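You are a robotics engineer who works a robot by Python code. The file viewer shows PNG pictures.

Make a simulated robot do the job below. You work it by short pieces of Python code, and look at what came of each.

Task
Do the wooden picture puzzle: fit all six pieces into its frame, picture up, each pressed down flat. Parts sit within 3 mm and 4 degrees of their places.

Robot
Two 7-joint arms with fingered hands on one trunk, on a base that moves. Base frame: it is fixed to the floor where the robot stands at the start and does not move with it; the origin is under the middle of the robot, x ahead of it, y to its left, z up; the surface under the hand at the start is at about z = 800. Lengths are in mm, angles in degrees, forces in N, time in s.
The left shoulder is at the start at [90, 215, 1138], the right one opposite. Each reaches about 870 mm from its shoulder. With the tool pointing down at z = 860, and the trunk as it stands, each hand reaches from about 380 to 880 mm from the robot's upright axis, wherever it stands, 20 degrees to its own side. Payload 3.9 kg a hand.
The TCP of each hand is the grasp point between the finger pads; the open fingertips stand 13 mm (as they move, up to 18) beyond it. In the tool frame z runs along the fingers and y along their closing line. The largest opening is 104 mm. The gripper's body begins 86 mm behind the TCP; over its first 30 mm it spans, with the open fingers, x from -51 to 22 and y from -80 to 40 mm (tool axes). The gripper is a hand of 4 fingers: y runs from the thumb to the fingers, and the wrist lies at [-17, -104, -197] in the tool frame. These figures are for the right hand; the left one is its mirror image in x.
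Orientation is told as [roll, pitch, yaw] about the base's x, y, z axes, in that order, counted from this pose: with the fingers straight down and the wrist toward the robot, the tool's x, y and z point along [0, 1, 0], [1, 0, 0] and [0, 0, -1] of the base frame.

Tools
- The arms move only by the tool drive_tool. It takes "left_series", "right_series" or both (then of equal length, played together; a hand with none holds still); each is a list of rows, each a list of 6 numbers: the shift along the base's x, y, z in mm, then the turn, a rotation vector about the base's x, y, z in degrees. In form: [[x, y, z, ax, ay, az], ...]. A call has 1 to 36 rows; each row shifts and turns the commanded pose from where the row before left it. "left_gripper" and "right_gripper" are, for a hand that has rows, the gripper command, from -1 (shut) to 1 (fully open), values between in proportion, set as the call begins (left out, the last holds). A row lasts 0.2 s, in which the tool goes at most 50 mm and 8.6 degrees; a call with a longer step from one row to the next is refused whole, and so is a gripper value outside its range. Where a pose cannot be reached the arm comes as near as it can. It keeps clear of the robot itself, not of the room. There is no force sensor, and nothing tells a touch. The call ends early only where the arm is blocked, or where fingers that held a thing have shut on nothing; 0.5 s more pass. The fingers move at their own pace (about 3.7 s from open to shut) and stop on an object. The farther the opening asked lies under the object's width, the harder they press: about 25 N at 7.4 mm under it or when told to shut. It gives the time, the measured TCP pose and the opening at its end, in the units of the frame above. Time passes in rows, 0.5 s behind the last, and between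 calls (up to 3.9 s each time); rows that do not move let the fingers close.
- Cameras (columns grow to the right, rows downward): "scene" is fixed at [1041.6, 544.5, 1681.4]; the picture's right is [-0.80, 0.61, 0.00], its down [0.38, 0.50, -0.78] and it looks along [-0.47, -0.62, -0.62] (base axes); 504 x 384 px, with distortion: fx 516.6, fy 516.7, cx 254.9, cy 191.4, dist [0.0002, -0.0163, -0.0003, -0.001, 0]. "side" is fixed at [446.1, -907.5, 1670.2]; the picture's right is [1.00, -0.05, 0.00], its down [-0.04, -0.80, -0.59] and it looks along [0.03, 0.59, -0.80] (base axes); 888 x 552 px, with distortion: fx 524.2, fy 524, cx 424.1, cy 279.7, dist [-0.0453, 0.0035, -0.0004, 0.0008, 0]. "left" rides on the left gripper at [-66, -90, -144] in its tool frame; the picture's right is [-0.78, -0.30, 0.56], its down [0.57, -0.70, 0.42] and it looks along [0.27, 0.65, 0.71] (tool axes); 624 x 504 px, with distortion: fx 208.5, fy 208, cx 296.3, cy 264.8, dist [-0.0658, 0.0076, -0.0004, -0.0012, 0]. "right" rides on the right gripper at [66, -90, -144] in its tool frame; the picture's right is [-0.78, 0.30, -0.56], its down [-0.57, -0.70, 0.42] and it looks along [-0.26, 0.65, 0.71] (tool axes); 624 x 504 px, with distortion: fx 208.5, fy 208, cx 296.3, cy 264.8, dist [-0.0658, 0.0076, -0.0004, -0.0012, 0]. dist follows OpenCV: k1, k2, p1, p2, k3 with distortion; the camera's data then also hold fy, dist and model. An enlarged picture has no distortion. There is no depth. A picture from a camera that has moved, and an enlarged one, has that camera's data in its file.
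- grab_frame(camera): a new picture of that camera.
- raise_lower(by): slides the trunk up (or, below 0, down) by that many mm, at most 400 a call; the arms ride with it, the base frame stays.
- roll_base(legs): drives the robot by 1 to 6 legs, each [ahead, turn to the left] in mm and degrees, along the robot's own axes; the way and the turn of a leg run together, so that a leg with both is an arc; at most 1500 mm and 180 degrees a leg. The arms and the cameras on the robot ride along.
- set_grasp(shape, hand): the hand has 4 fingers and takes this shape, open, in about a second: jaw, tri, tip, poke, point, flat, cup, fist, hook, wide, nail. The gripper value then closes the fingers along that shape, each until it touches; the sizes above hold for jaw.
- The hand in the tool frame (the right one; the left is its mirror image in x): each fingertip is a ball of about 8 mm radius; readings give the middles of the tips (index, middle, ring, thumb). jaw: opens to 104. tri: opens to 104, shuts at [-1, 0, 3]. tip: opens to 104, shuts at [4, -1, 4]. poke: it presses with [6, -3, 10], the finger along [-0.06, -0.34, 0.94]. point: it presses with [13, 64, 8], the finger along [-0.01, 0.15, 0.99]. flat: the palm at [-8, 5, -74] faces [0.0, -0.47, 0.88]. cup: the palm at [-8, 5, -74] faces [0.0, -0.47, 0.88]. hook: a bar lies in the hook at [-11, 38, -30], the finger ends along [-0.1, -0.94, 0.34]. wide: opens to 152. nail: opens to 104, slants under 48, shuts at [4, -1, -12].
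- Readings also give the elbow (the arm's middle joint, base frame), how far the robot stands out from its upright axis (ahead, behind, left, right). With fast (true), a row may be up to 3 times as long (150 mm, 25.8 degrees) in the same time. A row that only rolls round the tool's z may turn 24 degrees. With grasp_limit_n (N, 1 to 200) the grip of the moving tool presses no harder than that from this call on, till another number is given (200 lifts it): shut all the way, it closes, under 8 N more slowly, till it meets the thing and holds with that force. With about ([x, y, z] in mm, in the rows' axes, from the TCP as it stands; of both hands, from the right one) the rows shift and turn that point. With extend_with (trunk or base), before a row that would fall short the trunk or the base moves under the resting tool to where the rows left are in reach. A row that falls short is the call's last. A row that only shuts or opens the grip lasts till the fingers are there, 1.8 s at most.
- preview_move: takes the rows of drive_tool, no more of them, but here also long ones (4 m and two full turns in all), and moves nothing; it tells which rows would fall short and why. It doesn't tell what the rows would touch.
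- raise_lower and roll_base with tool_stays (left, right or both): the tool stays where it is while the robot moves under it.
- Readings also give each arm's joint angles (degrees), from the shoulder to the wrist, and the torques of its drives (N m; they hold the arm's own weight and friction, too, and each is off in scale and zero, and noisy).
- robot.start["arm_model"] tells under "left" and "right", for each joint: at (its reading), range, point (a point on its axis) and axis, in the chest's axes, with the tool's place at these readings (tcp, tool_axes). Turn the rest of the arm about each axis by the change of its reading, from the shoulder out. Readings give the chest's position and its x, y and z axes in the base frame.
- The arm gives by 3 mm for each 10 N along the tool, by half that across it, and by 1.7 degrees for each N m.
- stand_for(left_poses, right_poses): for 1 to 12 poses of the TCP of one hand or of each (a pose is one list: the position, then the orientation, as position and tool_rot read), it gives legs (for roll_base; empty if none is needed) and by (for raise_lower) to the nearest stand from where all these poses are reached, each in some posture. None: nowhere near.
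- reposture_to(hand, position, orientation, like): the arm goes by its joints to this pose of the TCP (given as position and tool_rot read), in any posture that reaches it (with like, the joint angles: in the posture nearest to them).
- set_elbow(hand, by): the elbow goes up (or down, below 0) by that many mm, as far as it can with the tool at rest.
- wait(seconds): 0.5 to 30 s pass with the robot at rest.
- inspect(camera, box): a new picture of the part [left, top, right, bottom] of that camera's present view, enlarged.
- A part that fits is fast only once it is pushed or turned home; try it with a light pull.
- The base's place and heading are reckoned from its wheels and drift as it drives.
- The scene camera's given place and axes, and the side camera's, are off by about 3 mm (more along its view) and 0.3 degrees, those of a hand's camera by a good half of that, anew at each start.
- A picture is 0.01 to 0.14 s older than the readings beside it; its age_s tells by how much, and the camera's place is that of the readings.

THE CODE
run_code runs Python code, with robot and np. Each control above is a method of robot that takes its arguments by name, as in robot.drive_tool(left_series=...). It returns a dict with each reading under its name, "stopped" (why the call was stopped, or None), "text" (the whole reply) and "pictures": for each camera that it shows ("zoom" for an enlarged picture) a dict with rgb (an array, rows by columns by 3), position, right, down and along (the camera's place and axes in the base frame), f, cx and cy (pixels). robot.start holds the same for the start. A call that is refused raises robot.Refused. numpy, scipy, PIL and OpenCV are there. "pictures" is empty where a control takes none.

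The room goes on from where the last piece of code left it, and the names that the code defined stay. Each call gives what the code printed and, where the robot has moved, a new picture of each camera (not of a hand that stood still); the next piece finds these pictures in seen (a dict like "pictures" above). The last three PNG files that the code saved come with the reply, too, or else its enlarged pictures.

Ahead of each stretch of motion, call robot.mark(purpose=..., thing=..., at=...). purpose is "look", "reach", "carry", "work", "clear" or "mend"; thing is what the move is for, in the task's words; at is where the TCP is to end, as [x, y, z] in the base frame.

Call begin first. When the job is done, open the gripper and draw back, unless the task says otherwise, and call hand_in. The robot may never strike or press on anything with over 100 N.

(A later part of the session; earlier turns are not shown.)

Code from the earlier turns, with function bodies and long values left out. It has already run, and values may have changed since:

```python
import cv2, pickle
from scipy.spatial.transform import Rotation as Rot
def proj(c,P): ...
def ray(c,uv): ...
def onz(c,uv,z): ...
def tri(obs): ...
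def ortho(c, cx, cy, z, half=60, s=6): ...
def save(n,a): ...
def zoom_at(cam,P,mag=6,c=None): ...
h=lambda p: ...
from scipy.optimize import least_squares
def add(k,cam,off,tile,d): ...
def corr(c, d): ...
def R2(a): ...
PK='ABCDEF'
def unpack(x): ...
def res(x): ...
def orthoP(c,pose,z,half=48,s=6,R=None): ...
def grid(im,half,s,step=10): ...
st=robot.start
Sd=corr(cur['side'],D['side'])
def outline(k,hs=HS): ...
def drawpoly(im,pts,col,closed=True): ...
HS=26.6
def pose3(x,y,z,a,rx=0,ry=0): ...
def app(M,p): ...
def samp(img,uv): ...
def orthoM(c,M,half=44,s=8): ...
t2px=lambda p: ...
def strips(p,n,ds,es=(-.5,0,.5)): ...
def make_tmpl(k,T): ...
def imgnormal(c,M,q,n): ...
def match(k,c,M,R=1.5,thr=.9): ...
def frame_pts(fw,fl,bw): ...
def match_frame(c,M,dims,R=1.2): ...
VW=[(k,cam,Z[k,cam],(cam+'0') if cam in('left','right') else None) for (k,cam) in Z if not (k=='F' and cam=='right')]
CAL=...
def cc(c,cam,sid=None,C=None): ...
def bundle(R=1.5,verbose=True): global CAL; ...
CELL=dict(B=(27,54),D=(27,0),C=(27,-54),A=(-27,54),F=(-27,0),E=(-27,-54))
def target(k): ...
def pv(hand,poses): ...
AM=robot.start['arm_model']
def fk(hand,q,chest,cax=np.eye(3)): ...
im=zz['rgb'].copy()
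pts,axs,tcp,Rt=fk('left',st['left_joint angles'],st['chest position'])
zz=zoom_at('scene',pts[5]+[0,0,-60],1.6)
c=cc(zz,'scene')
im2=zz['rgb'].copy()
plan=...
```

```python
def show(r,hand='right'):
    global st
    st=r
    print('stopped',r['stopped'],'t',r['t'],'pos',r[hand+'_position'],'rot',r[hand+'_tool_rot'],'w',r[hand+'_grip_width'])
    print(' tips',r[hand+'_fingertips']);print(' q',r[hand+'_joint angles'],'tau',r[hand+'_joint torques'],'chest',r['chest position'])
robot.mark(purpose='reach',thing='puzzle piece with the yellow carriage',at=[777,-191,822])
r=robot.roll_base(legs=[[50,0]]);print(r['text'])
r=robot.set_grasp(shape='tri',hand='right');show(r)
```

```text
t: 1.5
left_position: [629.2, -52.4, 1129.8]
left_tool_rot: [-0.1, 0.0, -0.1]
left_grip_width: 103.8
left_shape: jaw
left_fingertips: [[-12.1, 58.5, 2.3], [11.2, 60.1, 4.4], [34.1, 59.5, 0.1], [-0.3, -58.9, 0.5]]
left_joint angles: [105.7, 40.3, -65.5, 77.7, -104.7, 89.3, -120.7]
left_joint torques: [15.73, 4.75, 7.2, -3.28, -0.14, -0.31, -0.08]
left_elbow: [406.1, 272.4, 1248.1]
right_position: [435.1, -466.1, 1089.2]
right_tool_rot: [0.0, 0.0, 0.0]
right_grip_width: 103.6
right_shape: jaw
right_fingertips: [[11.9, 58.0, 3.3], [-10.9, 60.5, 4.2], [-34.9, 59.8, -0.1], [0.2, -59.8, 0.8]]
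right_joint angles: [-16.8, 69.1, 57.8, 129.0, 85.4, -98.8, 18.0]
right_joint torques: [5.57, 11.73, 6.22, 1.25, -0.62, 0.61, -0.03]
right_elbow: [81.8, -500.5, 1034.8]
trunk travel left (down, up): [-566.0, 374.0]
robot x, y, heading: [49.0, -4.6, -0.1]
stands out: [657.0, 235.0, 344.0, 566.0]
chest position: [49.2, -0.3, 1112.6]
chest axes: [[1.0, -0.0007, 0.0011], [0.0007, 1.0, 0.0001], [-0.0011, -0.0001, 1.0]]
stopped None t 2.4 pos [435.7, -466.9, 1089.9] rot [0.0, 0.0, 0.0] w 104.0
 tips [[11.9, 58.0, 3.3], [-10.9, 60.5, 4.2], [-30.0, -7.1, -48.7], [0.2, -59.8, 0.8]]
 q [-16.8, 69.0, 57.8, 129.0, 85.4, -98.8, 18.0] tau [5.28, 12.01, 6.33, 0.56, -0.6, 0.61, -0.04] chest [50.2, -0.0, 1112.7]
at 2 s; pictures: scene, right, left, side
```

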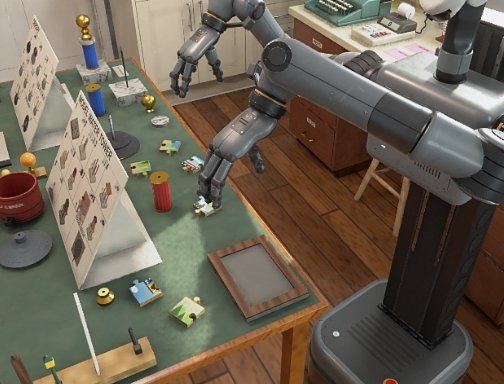

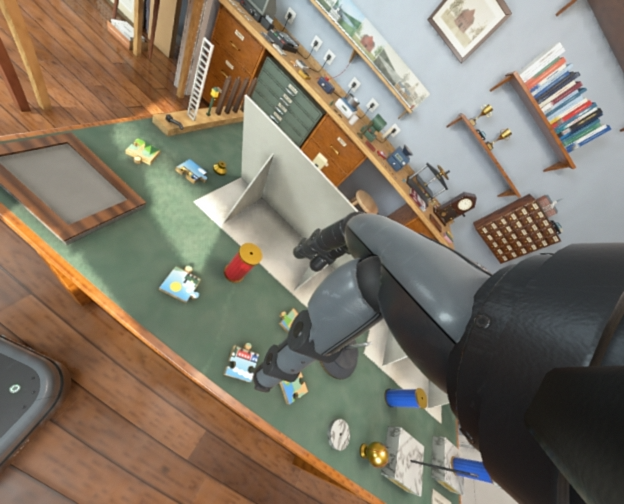

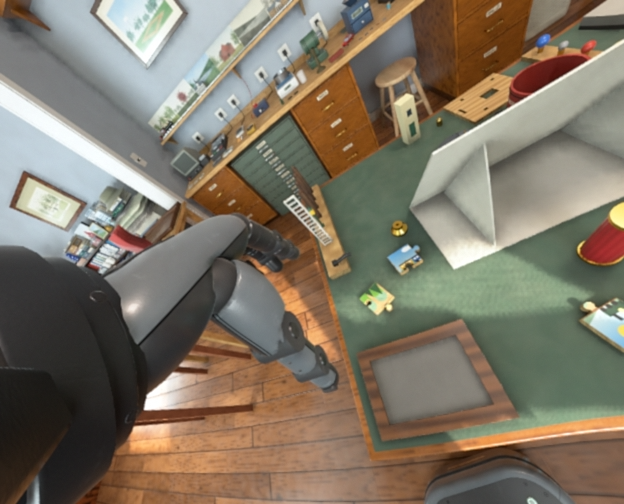

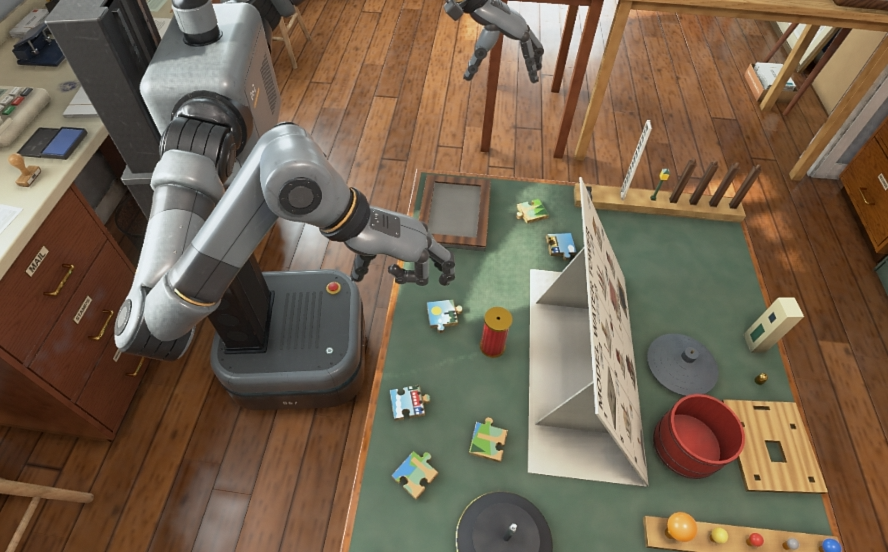

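```python
from scipy.interpolate import PchipInterpolator
NS=[0]
def addviews(cam,objs):
    NS[0]+=1;sid=f'{cam}{NS[0]}_';c=robot.grab_frame(camera=cam)['pictures'][cam];out={}
    for k in objs:
        q=np.r_[CAL['F'][:2],CAL['zf']] if k=='frame' else np.r_[CAL['P'][k][:2],CAL['zd']]
        z=zoom_fit(cam,q,125 if k=='frame' else 48,c)
        if z is not None: VW.append((k,cam,z,sid));out[k]=z
    return sid,out
def zoom_fit(cam,q,rad,c=None):
    c=c or robot.grab_frame(camera=cam)['pictures'][cam];H,W=c['rgb'].shape[:2]
    if (q-c['position'])@c['along']<.45*np.linalg.norm(q-c['position']): return None
    a=np.linspace(0,2*np.pi,16);uv=proj(cc(c,cam),q+rad*np.stack([np.cos(a),np.sin(a),0*a],1))
    lo=uv.min(0);hi=uv.max(0);m=(lo+hi)/2
    if not(0<m[0]<W and 0<m[1]<H): return None
    s=min(max((hi-lo)[0]/W,(hi-lo)[1]/H,1/6),.95);w,h_=W*s/2,H*s/2
    u=min(max(m[0],w),W-w);v=min(max(m[1],h_),H-h_)
    return robot.inspect(camera=cam,box=[int(round(u-w)),int(round(v-h_)),int(round(u+w)),int(round(v+h_))])['pictures']['zoom']
addviews('right',['frame','A','B','C','D']);addviews('left',['frame','A','B'])
def RR(rpy): return Rot.from_euler('xyz',rpy,degrees=True)
def path_rows(p0,r0,wps,r1=None,v=35,w=8,n=None,turn=(0,1)):
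    pts=np.array([p0]+list(wps),float);d=np.r_[0,np.cumsum(np.linalg.norm(np.diff(pts,axis=0),axis=1)**.75+1e-6)]
    sp=PchipInterpolator(d/d[-1],pts,axis=0);r0=np.array(r0,float);r1=r0 if r1 is None else np.array(r1,float)
    def ease(t,a=.25):
        t=np.clip(t,0,1);k=1/(1-a)
        return np.where(t<a,k*t*t/(2*a),np.where(t>1-a,1-k*(1-t)**2/(2*a),k*(t-a/2)))
    for N in ([n] if n else range(1,37)):
        t=np.linspace(0,1,N+1);p=sp(ease(t));e=ease((t-turn[0])/(turn[1]-turn[0]),.15)
        R=RR(r0+(r1-r0)*e[:,None]);rv=(R[1:]*R[:-1].inv()).as_rotvec(degrees=True);dp=np.diff(p,axis=0)
        if n or (np.linalg.norm(dp,axis=1).max()<=v and np.linalg.norm(rv,axis=1).max()<=w): break
    else: raise Exception('too long')
    return np.hstack([dp,rv]).tolist()
CMD={'right':[np.array([435.8,-467.0,1089.5]),np.zeros(3)],'left':[np.array([629.4,-52.6,1129.6]),np.zeros(3)]}
def go(wps,r1=None,grip=None,v=35,w=8,n=None,turn=(0,1),hold=0,hand='right',**kw):
    p0,r0=CMD[hand];rows=path_rows(p0,r0,wps,r1,v,w,n,turn)+[[0]*6]*hold
    a={hand+'_series':rows}
    if grip is not None:a[hand+'_gripper']=grip
    r=robot.drive_tool(**a,**kw);CMD[hand]=[np.array(wps[-1],float),r0 if r1 is None else np.array(r1,float)]
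    print(len(rows),'rows; cmd',*CMD[hand]);show(r,hand);return r
gv=lambda w:w/52-1
L=path_rows(*CMD['left'],[[560,150,1070],[510,230,970]],[0,0,-30],n=13)+[[0]*6]*7
Rr=path_rows(*CMD['right'],[[590,-260,940],[720,-185,868],[774,-190,850]],n=20)
print(np.linalg.norm(np.array(L)[:,:3],axis=1).max(),np.linalg.norm(np.array(Rr)[:,:3],axis=1).max())
pr=robot.preview_move(left_series=L,right_series=Rr);print(pr['text'])
if 'every row' in pr['text']:
    r=robot.drive_tool(left_series=L,right_series=Rr,right_gripper=gv(64))
    CMD['left']=[np.array([510,230,970.]),np.array([0,0,-30.])];CMD['right'][0]=np.array([774,-190,850.])
    print(r['text']);st=r
```

```text
41.10430700854758 39.845767243223314
left hand would fall short: row 13 (row 13: joint 7 at its end (1 is at the shoulder); short by 5.0 mm and 3.0 degrees; another posture of the arm reaches the last pose; with extend_with the robot looks for a place from which the rows are in reach)
left fingertips at the last pose, as now bent (base frame): [[556.0, 190.0, 967.0], [568.0, 210.0, 966.0], [580.0, 230.0, 970.0], [459.0, 260.0, 969.0]]
right fingertips at the last pose, as now bent (base frame): [[833.0, -178.0, 847.0], [834.0, -201.0, 846.0], [767.0, -220.0, 899.0], [714.0, -190.0, 849.0]]
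at 2 s; pictures: scene, side, 092_zoom.png, 093_zoom.png, 094_zoom.png
```

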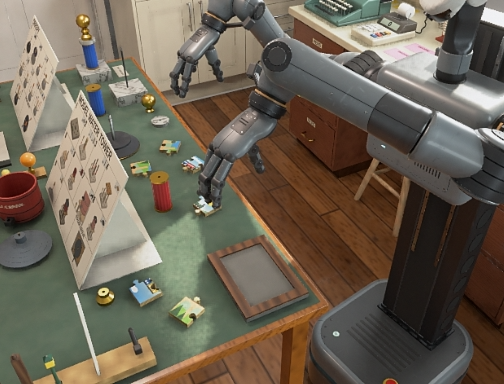

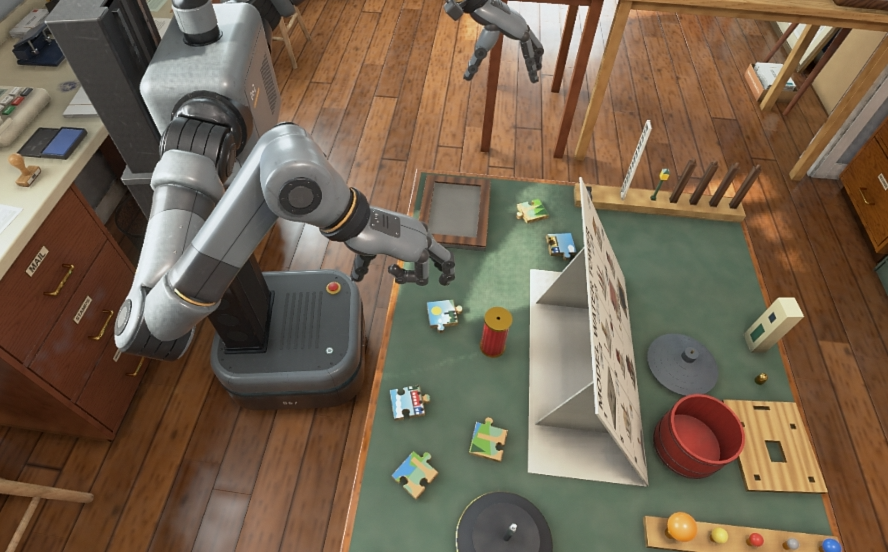

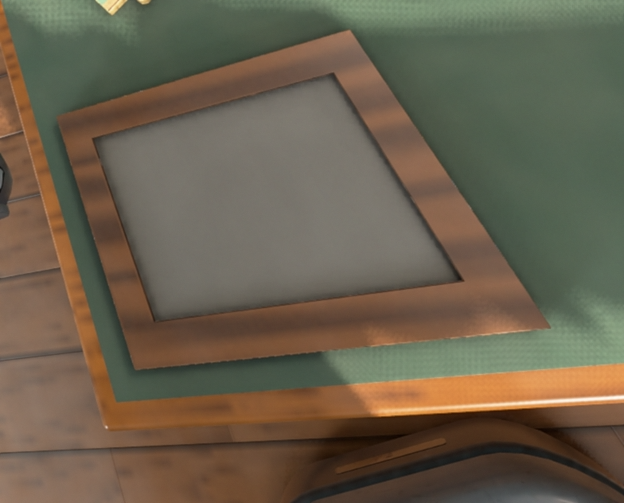

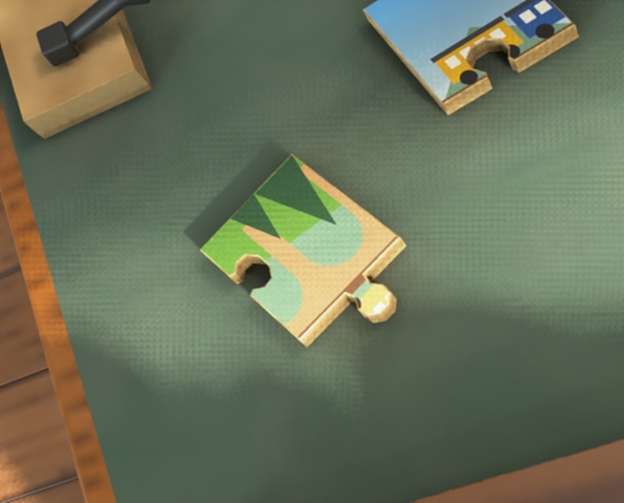

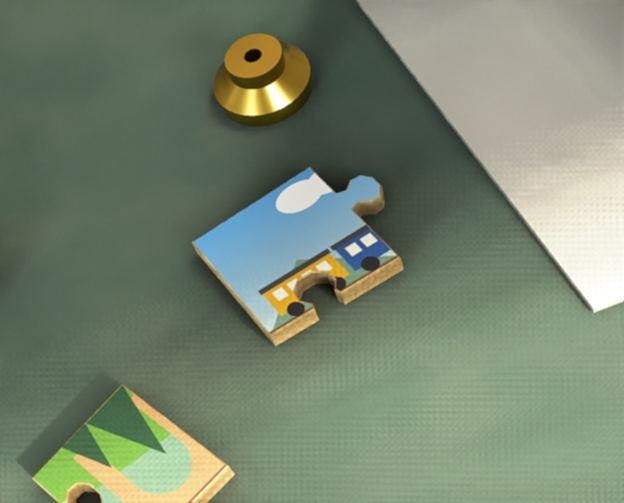

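```python
L=path_rows(*CMD['left'],[[570,150,1075],[535,230,985]],[0,0,-17],n=13)+[[0]*6]*7
pr=robot.preview_move(left_series=L,right_series=Rr);print(pr['text'])
if 'every row' in pr['text']:
    r=robot.drive_tool(left_series=L,right_series=Rr,right_gripper=gv(64))
    CMD['left']=[np.array([535,230,985.]),np.array([0,0,-17.])];CMD['right'][0]=np.array([774,-190,850.])
    print(r['text']);st=r
    sid,o=addviews('right',['B','A']);save('a.png',o['B']['rgb'])
```

```text
every row is in reach
left fingertips at the last pose, as now bent (base frame): [[589.0, 202.0, 981.0], [597.0, 223.0, 980.0], [604.0, 246.0, 984.0], [479.0, 248.0, 983.0]]
right fingertips at the last pose, as now bent (base frame): [[833.0, -178.0, 847.0], [834.0, -201.0, 846.0], [767.0, -220.0, 899.0], [714.0, -190.0, 849.0]]
t: 6.8
left_position: [536.3, 230.2, 983.9]
left_tool_rot: [-0.2, 0.0, -17.0]
left_grip_width: 103.8
left_shape: jaw
left_fingertips: [[-12.1, 58.5, 2.3], [11.2, 60.1, 4.4], [34.1, 59.5, 0.1], [-0.3, -58.9, 0.5]]
left_joint angles: [66.9, 105.1, -60.7, 122.1, -86.4, 50.9, -157.6]
left_joint torques: [8.07, 4.75, 6.98, -3.73, 0.46, -0.61, -0.14]
left_elbow: [178.2, 494.8, 1209.8]
right_position: [774.2, -190.6, 850.1]
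right_tool_rot: [0.0, 0.1, 0.0]
right_grip_width: 65.4
right_shape: tri
right_fingertips: [[10.1, 39.1, 3.8], [-10.9, 39.7, 3.8], [-30.1, -6.7, -53.1], [-0.1, -40.9, 3.3]]
right_joint angles: [53.6, 45.1, -51.0, 83.5, 42.1, -65.2, 47.5]
right_joint torques: [19.71, 6.32, 8.57, 4.62, -1.04, 0.53, 0.0]
right_elbow: [360.1, -374.0, 1020.8]
left joints allow a turn about the tool's z of: [0.0, -340.0]
right joints allow a turn about the tool's z of: [90.0, -80.0]
trunk travel left (down, up): [-566.0, 374.0]
robot x, y, heading: [48.9, -4.6, -0.1]
stands out: [796.0, 235.0, 571.0, 450.0]
chest position: [50.0, 0.2, 1112.6]
chest axes: [[1.0, -0.0007, -0.0002], [0.0007, 1.0, 0.0], [0.0002, 0.0, 1.0]]
at 7 s; pictures: scene, right, left, side, a.png
```

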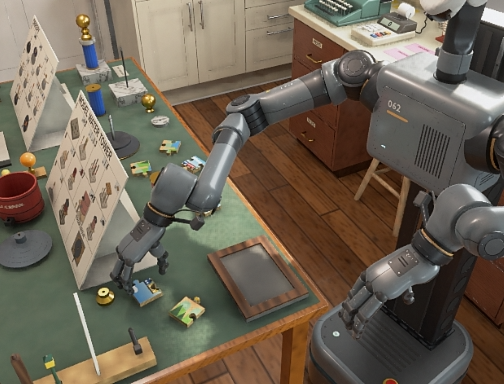

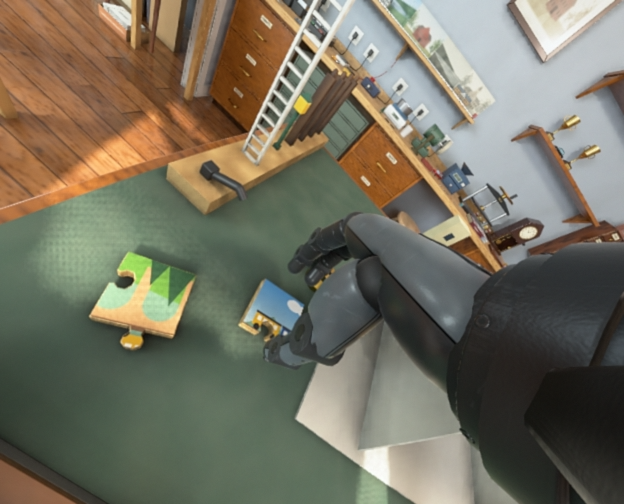

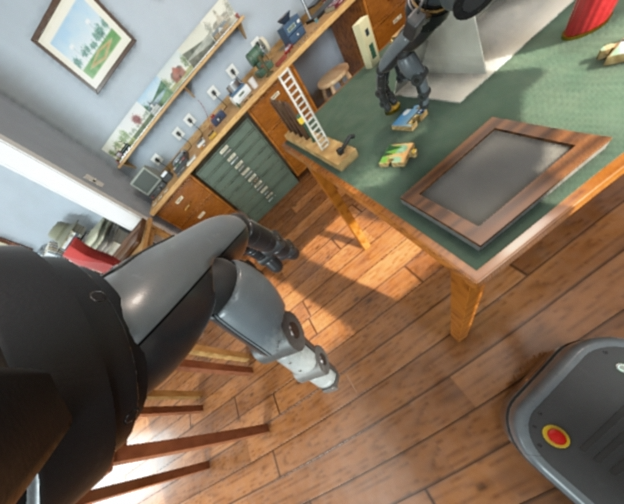

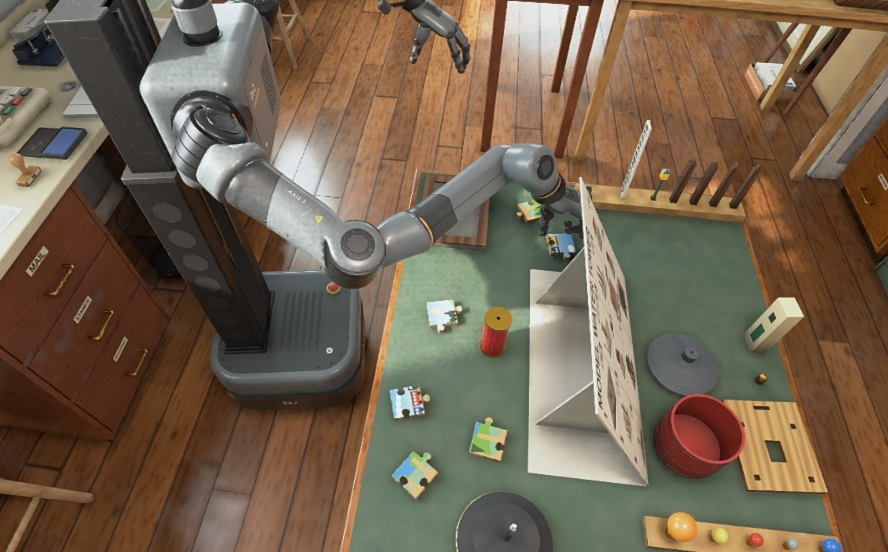

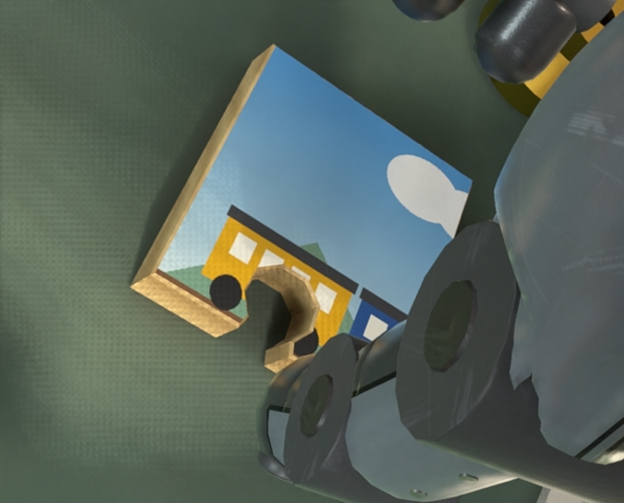

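```python
sidL,o=addviews('left',['frame','A','B'])
bundle(2.5,False);bundle(1.0)
R0=np.array([[0,1,0],[1,0,0],[0,0,-1.]]).T
def toolM(r=None,hand='right'):
    r=r or st;M=np.eye(4);M[:3,:3]=RR(r[hand+'_tool_rot']).as_matrix()@R0;M[:3,3]=r[hand+'_position'];return M
def tipsW(r=None): r=r or st;return app(toolM(r),r['right_fingertips'])
def tipview(cam,sid=None,rad=55,up=2):
    tw=tipsW();z=zoom_fit(cam,tw[[0,1,3,3]].mean(0),rad);c=cc(z,cam,sid)
    im=cv2.resize(z['rgb'],None,fx=up,fy=up,interpolation=cv2.INTER_CUBIC);im=(255*(im/255.)**.6).astype(np.uint8);tiles=[]
    for q in tw[[0,1,3]]:
        d=q-c['position'];d/=np.linalg.norm(d);a=np.cross(d,[0,0,1]);a/=np.linalg.norm(a);b=np.cross(d,a);t=np.linspace(0,2*np.pi,24,endpoint=False)
        for p in (proj(c,q+8*(np.cos(t)[:,None]*a+np.sin(t)[:,None]*b))+.5)*up-.5: cv2.circle(im,(int(round(p[0])),int(round(p[1]))),1,(0,255,0),-1)
    return im,z
a,zr=tipview('right',sid);save('a.png',a)
a,zs=tipview('scene',up=3);save('b.png',a[250:950,300:1250])
a,zl=tipview('left',sidL,up=3);save('c.png',a[350:1150,400:1500])
```

```text
frame/side:192:0.21 frame/scene:187:0.15 A/side:192:0.03 A/scene:179:0.11 B/side:200:0.03 B/scene:200:0.06 C/side:200:0.10 C/scene:198:0.08 D/side:288:0.01 D/scene:288:0.06 E/side:186:0.04 E/scene:183:0.07 F/side:159:0.01 F/scene:152:0.09 frame/left0:197:0.13 frame/right0:178:0.12 A/left0:181:0.13 A/right0:177:0.14 B/left0:200:0.11 B/right0:194:0.15 C/left0:192:0.15 C/right0:191:0.19 D/right0:288:0.09 E/right0:114:0.09 frame/right1_:159:0.22 A/right1_:180:0.12 B/right1_:195:0.12 C/right1_:199:0.09 D/right1_:288:0.07 frame/left2_:198:0.13 A/left2_:181:0.12 B/left2_:200:0.10 B/right3_:161:0.09 A/right3_:172:0.19 frame/left4_:8:0.29 A/left4_:6:0.82 B/left4_:7:0.88
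D {'side': array([ 2.24, -0.82,  2.01, -0.11,  0.04,  0.14]), 'scene': array([ 1.06,  0.86, -3.67,  0.07,  0.11,  0.15]), 'left': array([ 0.65,  1.1 , -0.91, -0.1 ,  0.02, -0.11]), 'right': array([ 1.34,  0.47,  0.09, -0.2 ,  0.01,  0.06])}
P {'A': array([734.46, -92.62, 105.48]), 'B': array([ 777.71, -193.67,  -90.18]), 'C': array([ 510.19, -356.04,   94.3 ]), 'D': array([ 436.45, -537.11,   98.27]), 'E': array([ 569.12, -613.99, -108.97]), 'F': array([ 444.75, -661.92, -134.17])}
F [557.14 -84.33 -10.12]
zd 813.5635329839945
zf 818.2818563756132
dims [54.54 81.4  21.23]
sc 1.0024157757806502
S {'left0': array([-0.03, -0.01,  0.03, -0.  , -0.01, -0.02]), 'left2_': array([ 0.07, -0.05, -0.08,  0.01,  0.02, -0.06]), 'left4_': array([ 0.02,  0.14,  0.02, -0.06, -0.01,  0.04]), 'right0': array([-0.24, -0.07, -0.01,  0.01, -0.07,  0.06]), 'right1_': array([ 0.14,  0.18,  0.2 , -0.08,  0.04, -0.07]), 'right3_': array([ 0.2 , -0.07, -0.18, -0.02,  0.04,  0.04])}
sd [0.8  0.73 0.05 0.9  0.9  0.06 0.08 0.05 0.  ]
at 7 s; pictures: a.png, b.png, c.png
```

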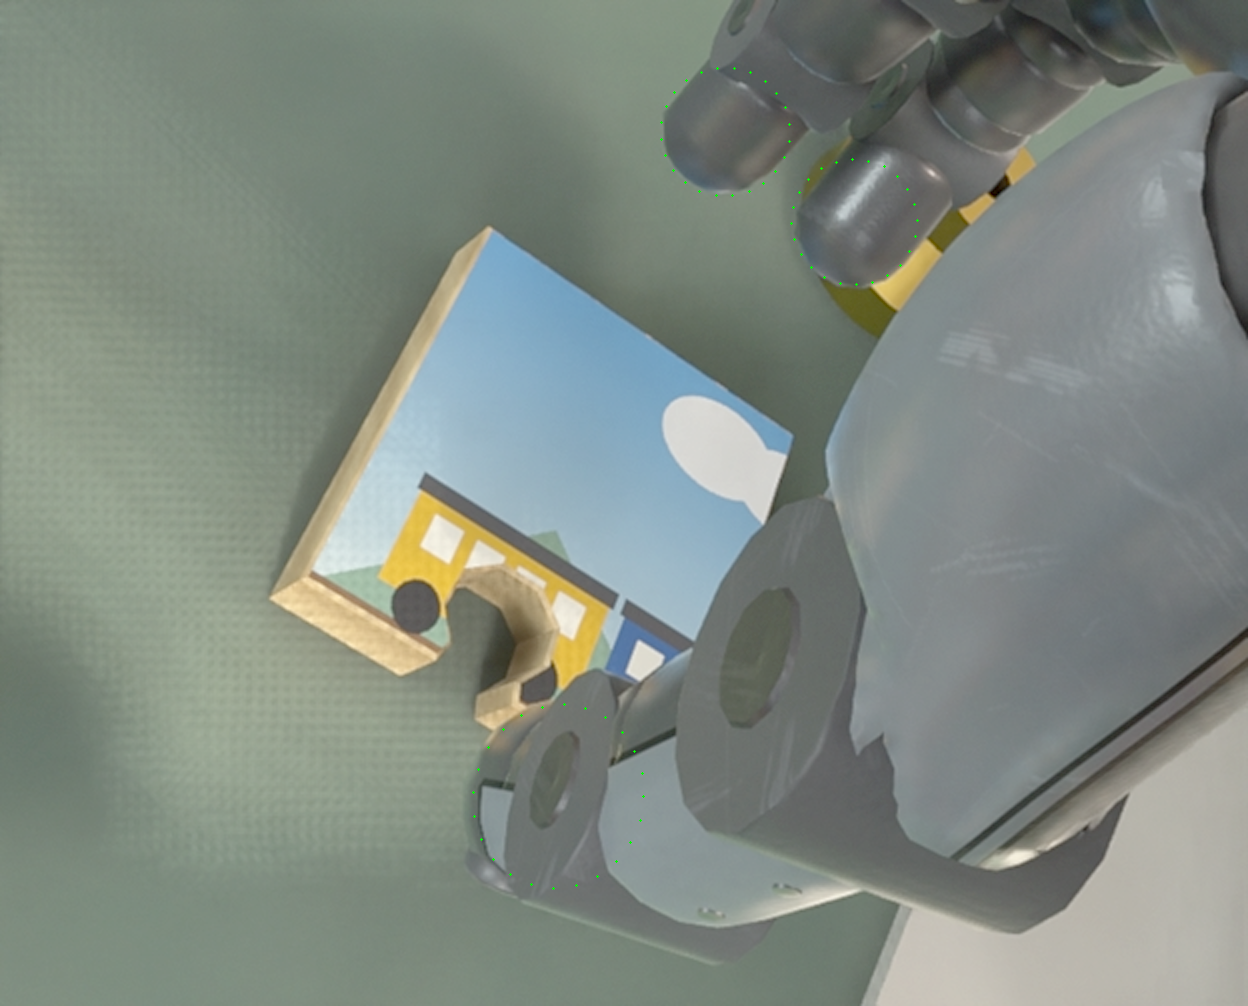

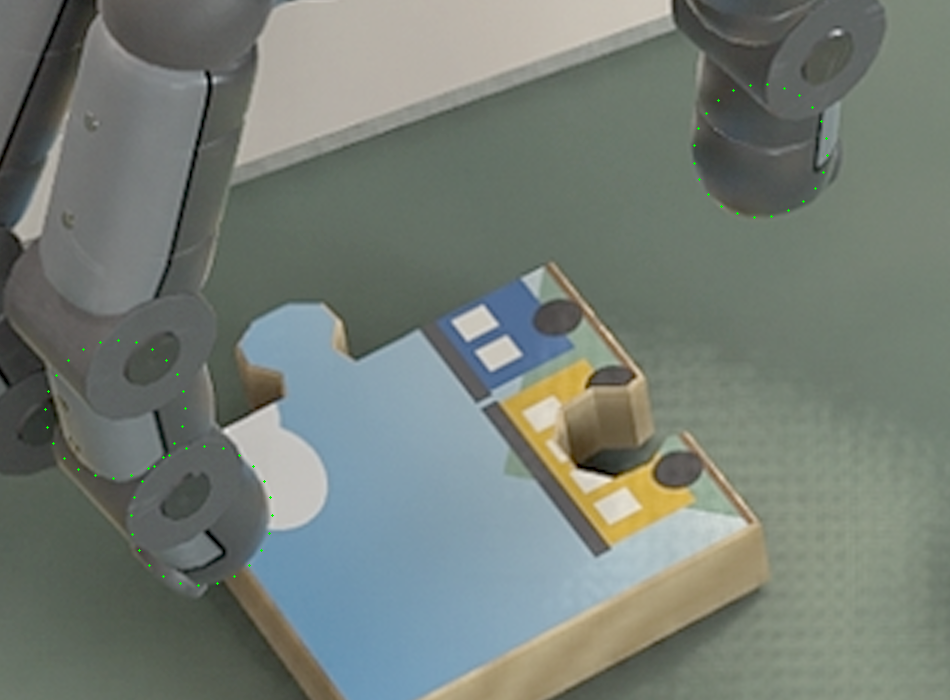

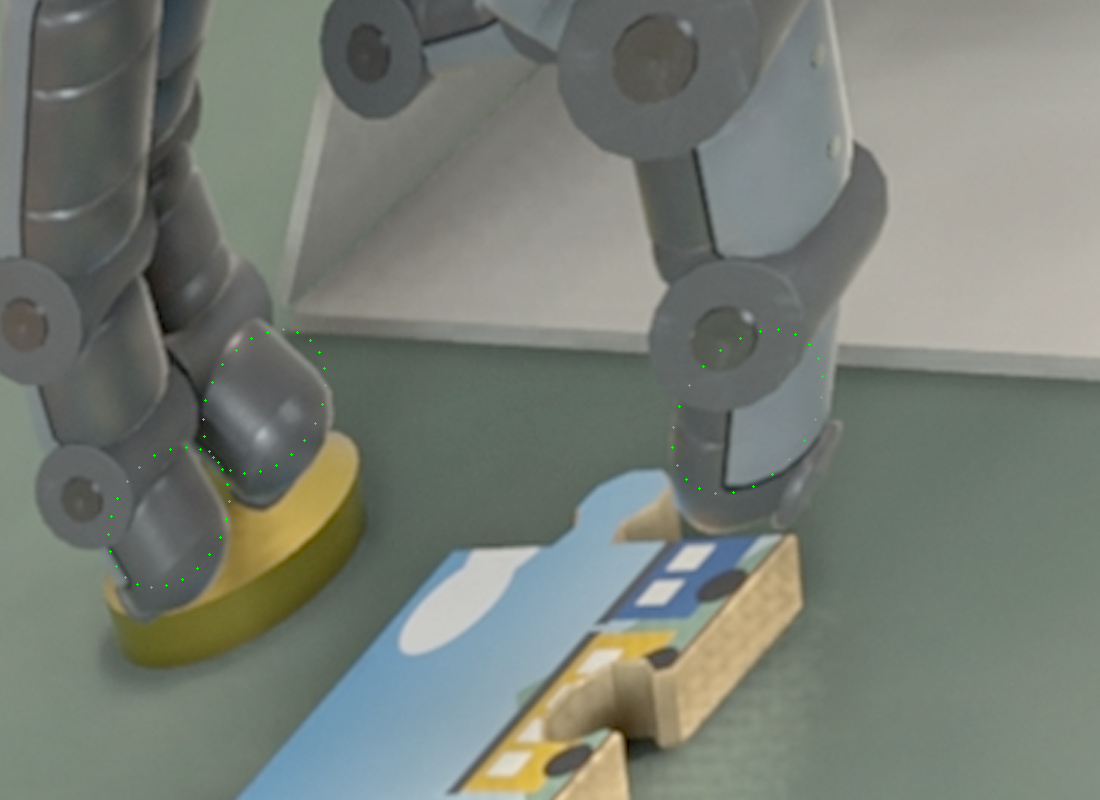

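```python
def FM(): return pose3(*CAL['F'][:2],CAL['zf'],CAL['F'][2])
def PM(k): return pose3(*CAL['P'][k][:2],CAL['zd'],CAL['P'][k][2])
rob=lambda a,s=.5:np.sign(a)*np.sqrt(2*s*s*np.log1p((a/s)**2/2))
def regcam(views,cam,d0,Rs=(6,3,1.2,.8),sig=(2,2,2,.3,.3,.3)):
    d=np.array(d0,float)
    for R in Rs:
        obs=[]
        for k,z,M in views:
            c=corr(z,CAL['D'][cam]+d)
            if k=='frame':
                if R>1.5 and len(views)>1: continue
                i,uv,ni=match_frame(c,M,CAL['dims'],R);q=app(M,frame_pts(*CAL['dims'])[0][i])
            else:
                p,uv,ni=match(k,c,M,R);q=app(M,p*CAL['sc'])
            obs.append((z,q,uv,ni))
        f=lambda x:np.concatenate([rob(((proj(corr(z,CAL['D'][cam]+x),q)-uv)*ni).sum(1),max(.5,R/2)) for z,q,uv,ni in obs]+[(x-d0)/np.array(sig)])
        so=least_squares(f,d);d=so.x
    return d,[len(o[1]) for o in obs],float(np.median(abs(so.fun)))
lv=[(k,z,FM() if k=='frame' else PM(k)) for k,cam,z,s in VW if s==sidL]
dL,n_,e_=regcam(lv,'left',np.zeros(6),Rs=(9,5,3,1.2,.8));print(dL,n_,e_)
VW=[v for v in VW if v[3]!=sidL];LBASE=lv[0][1]
def drawpiece(im,c,k,M,up=1,th=10.5,col=(255,0,0)):
    o=outline(k,HS)
    for dz,cl in((-.5,col),(-th,(0,255,255))):
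        p=np.c_[o,np.full(len(o),dz)];p2=np.roll(p,-1,0)
        for a,b in zip(p,p2):
            n=max(1,int(np.linalg.norm(b-a)/2.5))
            for q in (proj(c,app(M,a+(b-a)*np.arange(n)[:,None]/n))+.5)*up-.5: cv2.circle(im,(int(round(q[0])),int(round(q[1]))),1,cl,-1)
    return im
upz=lambda z,up=2,g=.75:(255*(cv2.resize(z['rgb'],None,fx=up,fy=up,interpolation=cv2.INTER_CUBIC)/255.)**g).astype(np.uint8)
zA=[v[2] for v in VW if v[3]==sid and v[0]=='A'][0]
save('a.png',drawpiece(upz(zA),cc(zA,'right',sid),'A',PM('A'),2))
save('b.png',drawpiece(upz(zr,3),cc(zr,'right',sid),'B',PM('B'),3)[300:1200,350:1300])
save('c.png',drawpiece(upz(lv[1][1],3),corr(lv[1][1],CAL['D']['left']+dL),'A',PM('A'),3)[400:1100,400:1500])
```

```text
[ 0.72 -2.42 -1.87 -0.02 -0.12 -0.14] [195, 180, 194] 0.14080878229805233
at 7 s; pictures: a.png, b.png, c.png
```

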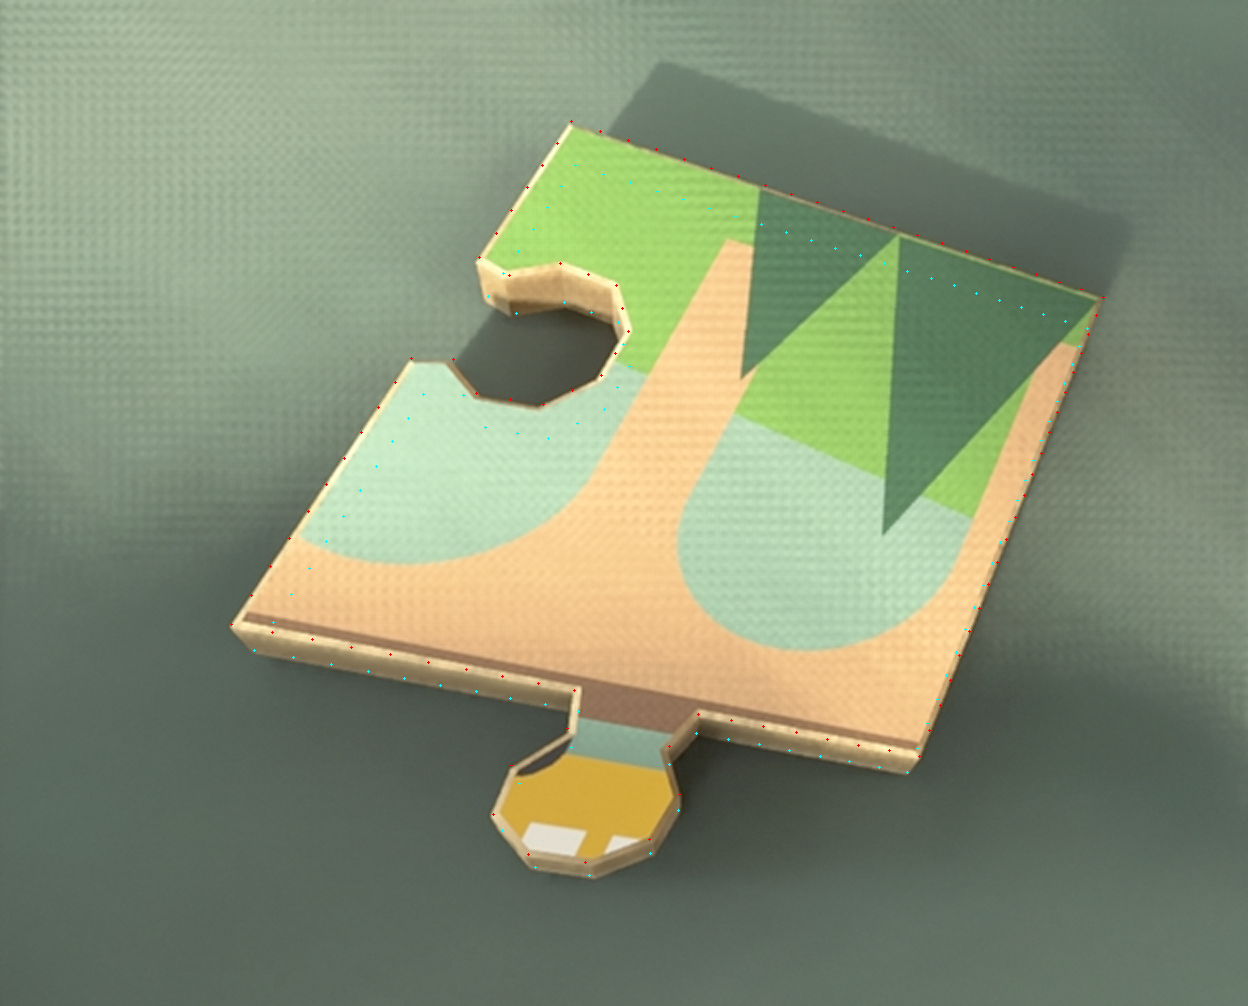

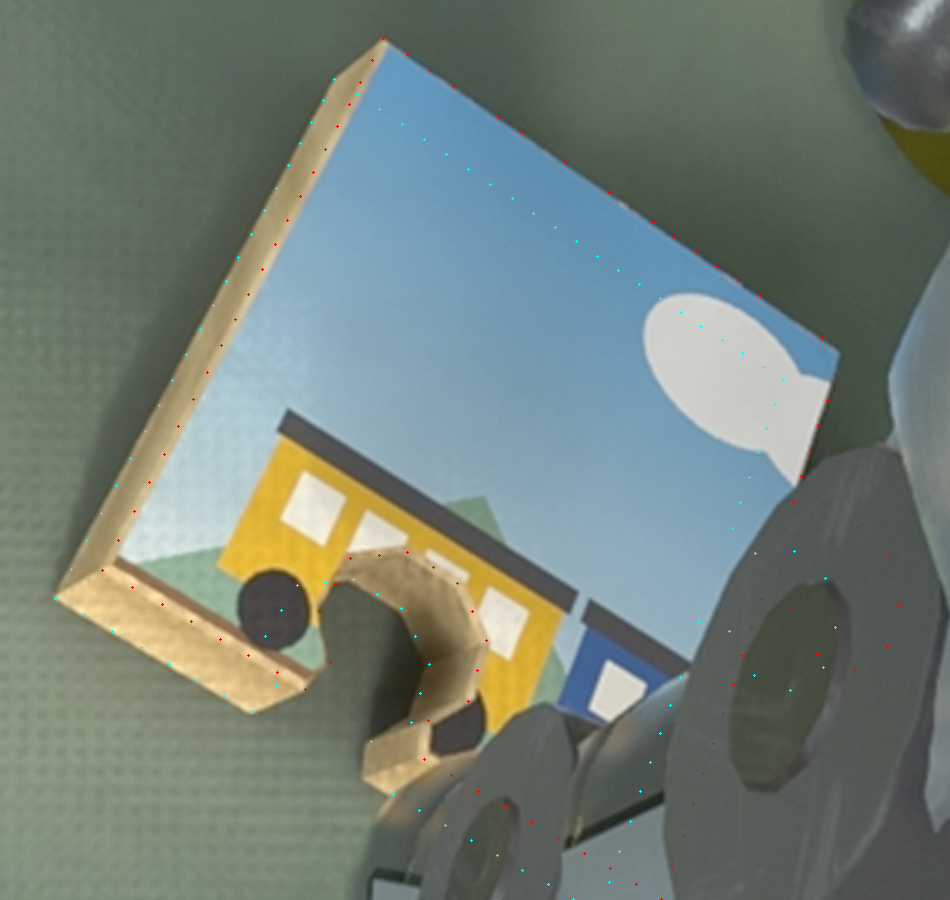

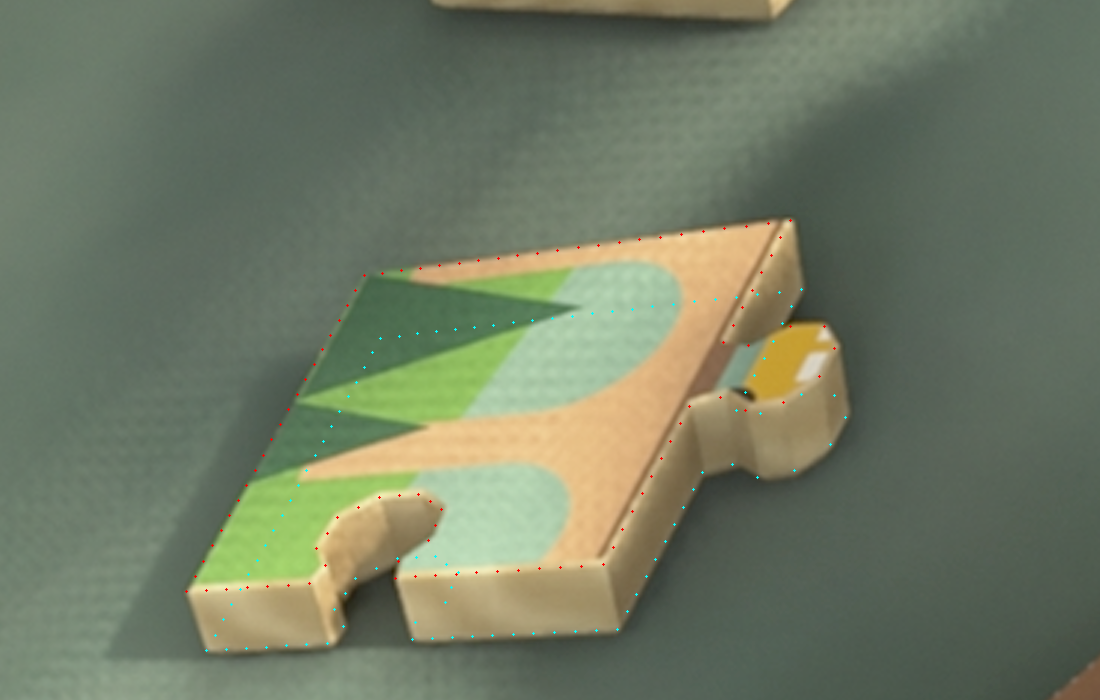

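```python
def grasp_pose(k,uv,gam,hb=9.5):
    p=CAL['P'][k];return np.r_[p[:2]+R2(p[2])@np.array(uv,float),CAL['zd']-10.5+hb+3.7],(p[2]+gam+180)%360-180
def fitpiece(k,views,M0,Rs=(3,1.5,.8),sig=(3,3,3,3,3,3)):
    # views: corrected pictures
    x=np.zeros(6)
    def mk(x):
        M=M0.copy();M[:3,:3]=Rot.from_rotvec(np.radians(x[3:])).as_matrix()@M0[:3,:3];M[:3,3]=M0[:3,3]+x[:3];return M
    for R in Rs:
        obs=[(c,)+match(k,c,mk(x),R) for c in views]
        f=lambda x:np.concatenate([rob(((proj(c,app(mk(x),p*CAL['sc']))-uv)*ni).sum(1),max(.4,R/2)) for c,p,uv,ni in obs]+[x/np.array(sig)])
        so=least_squares(f,x);x=so.x
    return mk(x),[len(o[1]) for o in obs],round(float(np.median(abs(so.fun))),2)
def desc(M):
    n=M[:3,2];return np.r_[M[:3,3],np.degrees(np.arctan2(M[1,0],M[0,0])),np.degrees(-n[1]),np.degrees(n[0])]
def leftc(z):
    z=dict(z)
    for a in('position','right','down','along'): z[a]=LBASE[a]
    return z
g,psi=grasp_pose('B',(-2.6,1.7),90);print(g,psi)
robot.mark(purpose='reach',thing='puzzle piece with the yellow carriage',at=g.tolist())
r=go([g+[0,0,16],g],[0,0,psi],v=12)
r=go([g],grip=-1,n=1,hold=1,grasp_limit_n=8)
a,zr=tipview('right');b,zs=tipview('scene',up=3);zl=leftc(zoom_fit('left',g,50))
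M,n_,e_=fitpiece('B',[cc(zs,'scene'),corr(zl,CAL['D']['left']+dL)],PM('B'));print(desc(M),n_,e_)
M2,n_,e_=fitpiece('B',[cc(zr,'right')],M);print(desc(M2),n_,e_)
print('tips in piece',app(np.linalg.inv(M),tipsW()))
save('a.png',a);save('b.png',b[250:950,300:1250]);save('c.png',upz(zl,3)[350:1150,400:1500])
```

```text
[ 779.42 -191.07  816.26] -0.18334756395881868
4 rows; cmd [ 779.42 -191.07  816.26] [ 0.    0.   -0.18]
stopped None t 8.2 pos [780.1, -191.6, 815.3] rot [0.0, 0.0, 0.0] w 65.4
 tips [[10.1, 39.1, 3.8], [-10.9, 39.7, 3.8], [-30.1, -6.7, -53.1], [-0.1, -40.9, 3.3]]
 q [52.1, 42.7, -52.3, 79.3, 39.9, -61.2, 47.2] tau [20.13, 6.63, 8.16, 4.38, -1.04, 0.5, 0.01] chest [49.8, 0.3, 1112.6]
2 rows; cmd [ 779.42 -191.07  816.26] [ 0.    0.   -0.18]
stopped None t 10.1 pos [780.2, -191.5, 815.4] rot [0.0, 0.0, 0.0] w 44.2
 tips [[9.3, 29.1, 4.1], [-10.3, 29.2, 4.4], [-30.2, -6.6, -61.2], [0.5, -34.3, 3.1]]
 q [52.1, 42.7, -52.3, 79.3, 40.0, -61.2, 47.2] tau [20.49, 6.38, 7.35, 3.96, -0.91, 0.42, -0.02] chest [49.9, 0.3, 1112.6]
[ 776.62 -194.33  813.79  -88.8     0.02   -0.23] [196, 121] 0.06
[ 777.3  -193.35  814.33  -88.72   -0.14    0.11] [103] 0.08
tips in piece [[-11.44  32.92  -2.63]
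 [  8.16  32.6   -2.92]
 [ 27.29  -3.34  62.83]
 [ -3.97 -30.65  -1.37]]
at 10 s; pictures: scene, right, side, a.png, b.png, c.png
```

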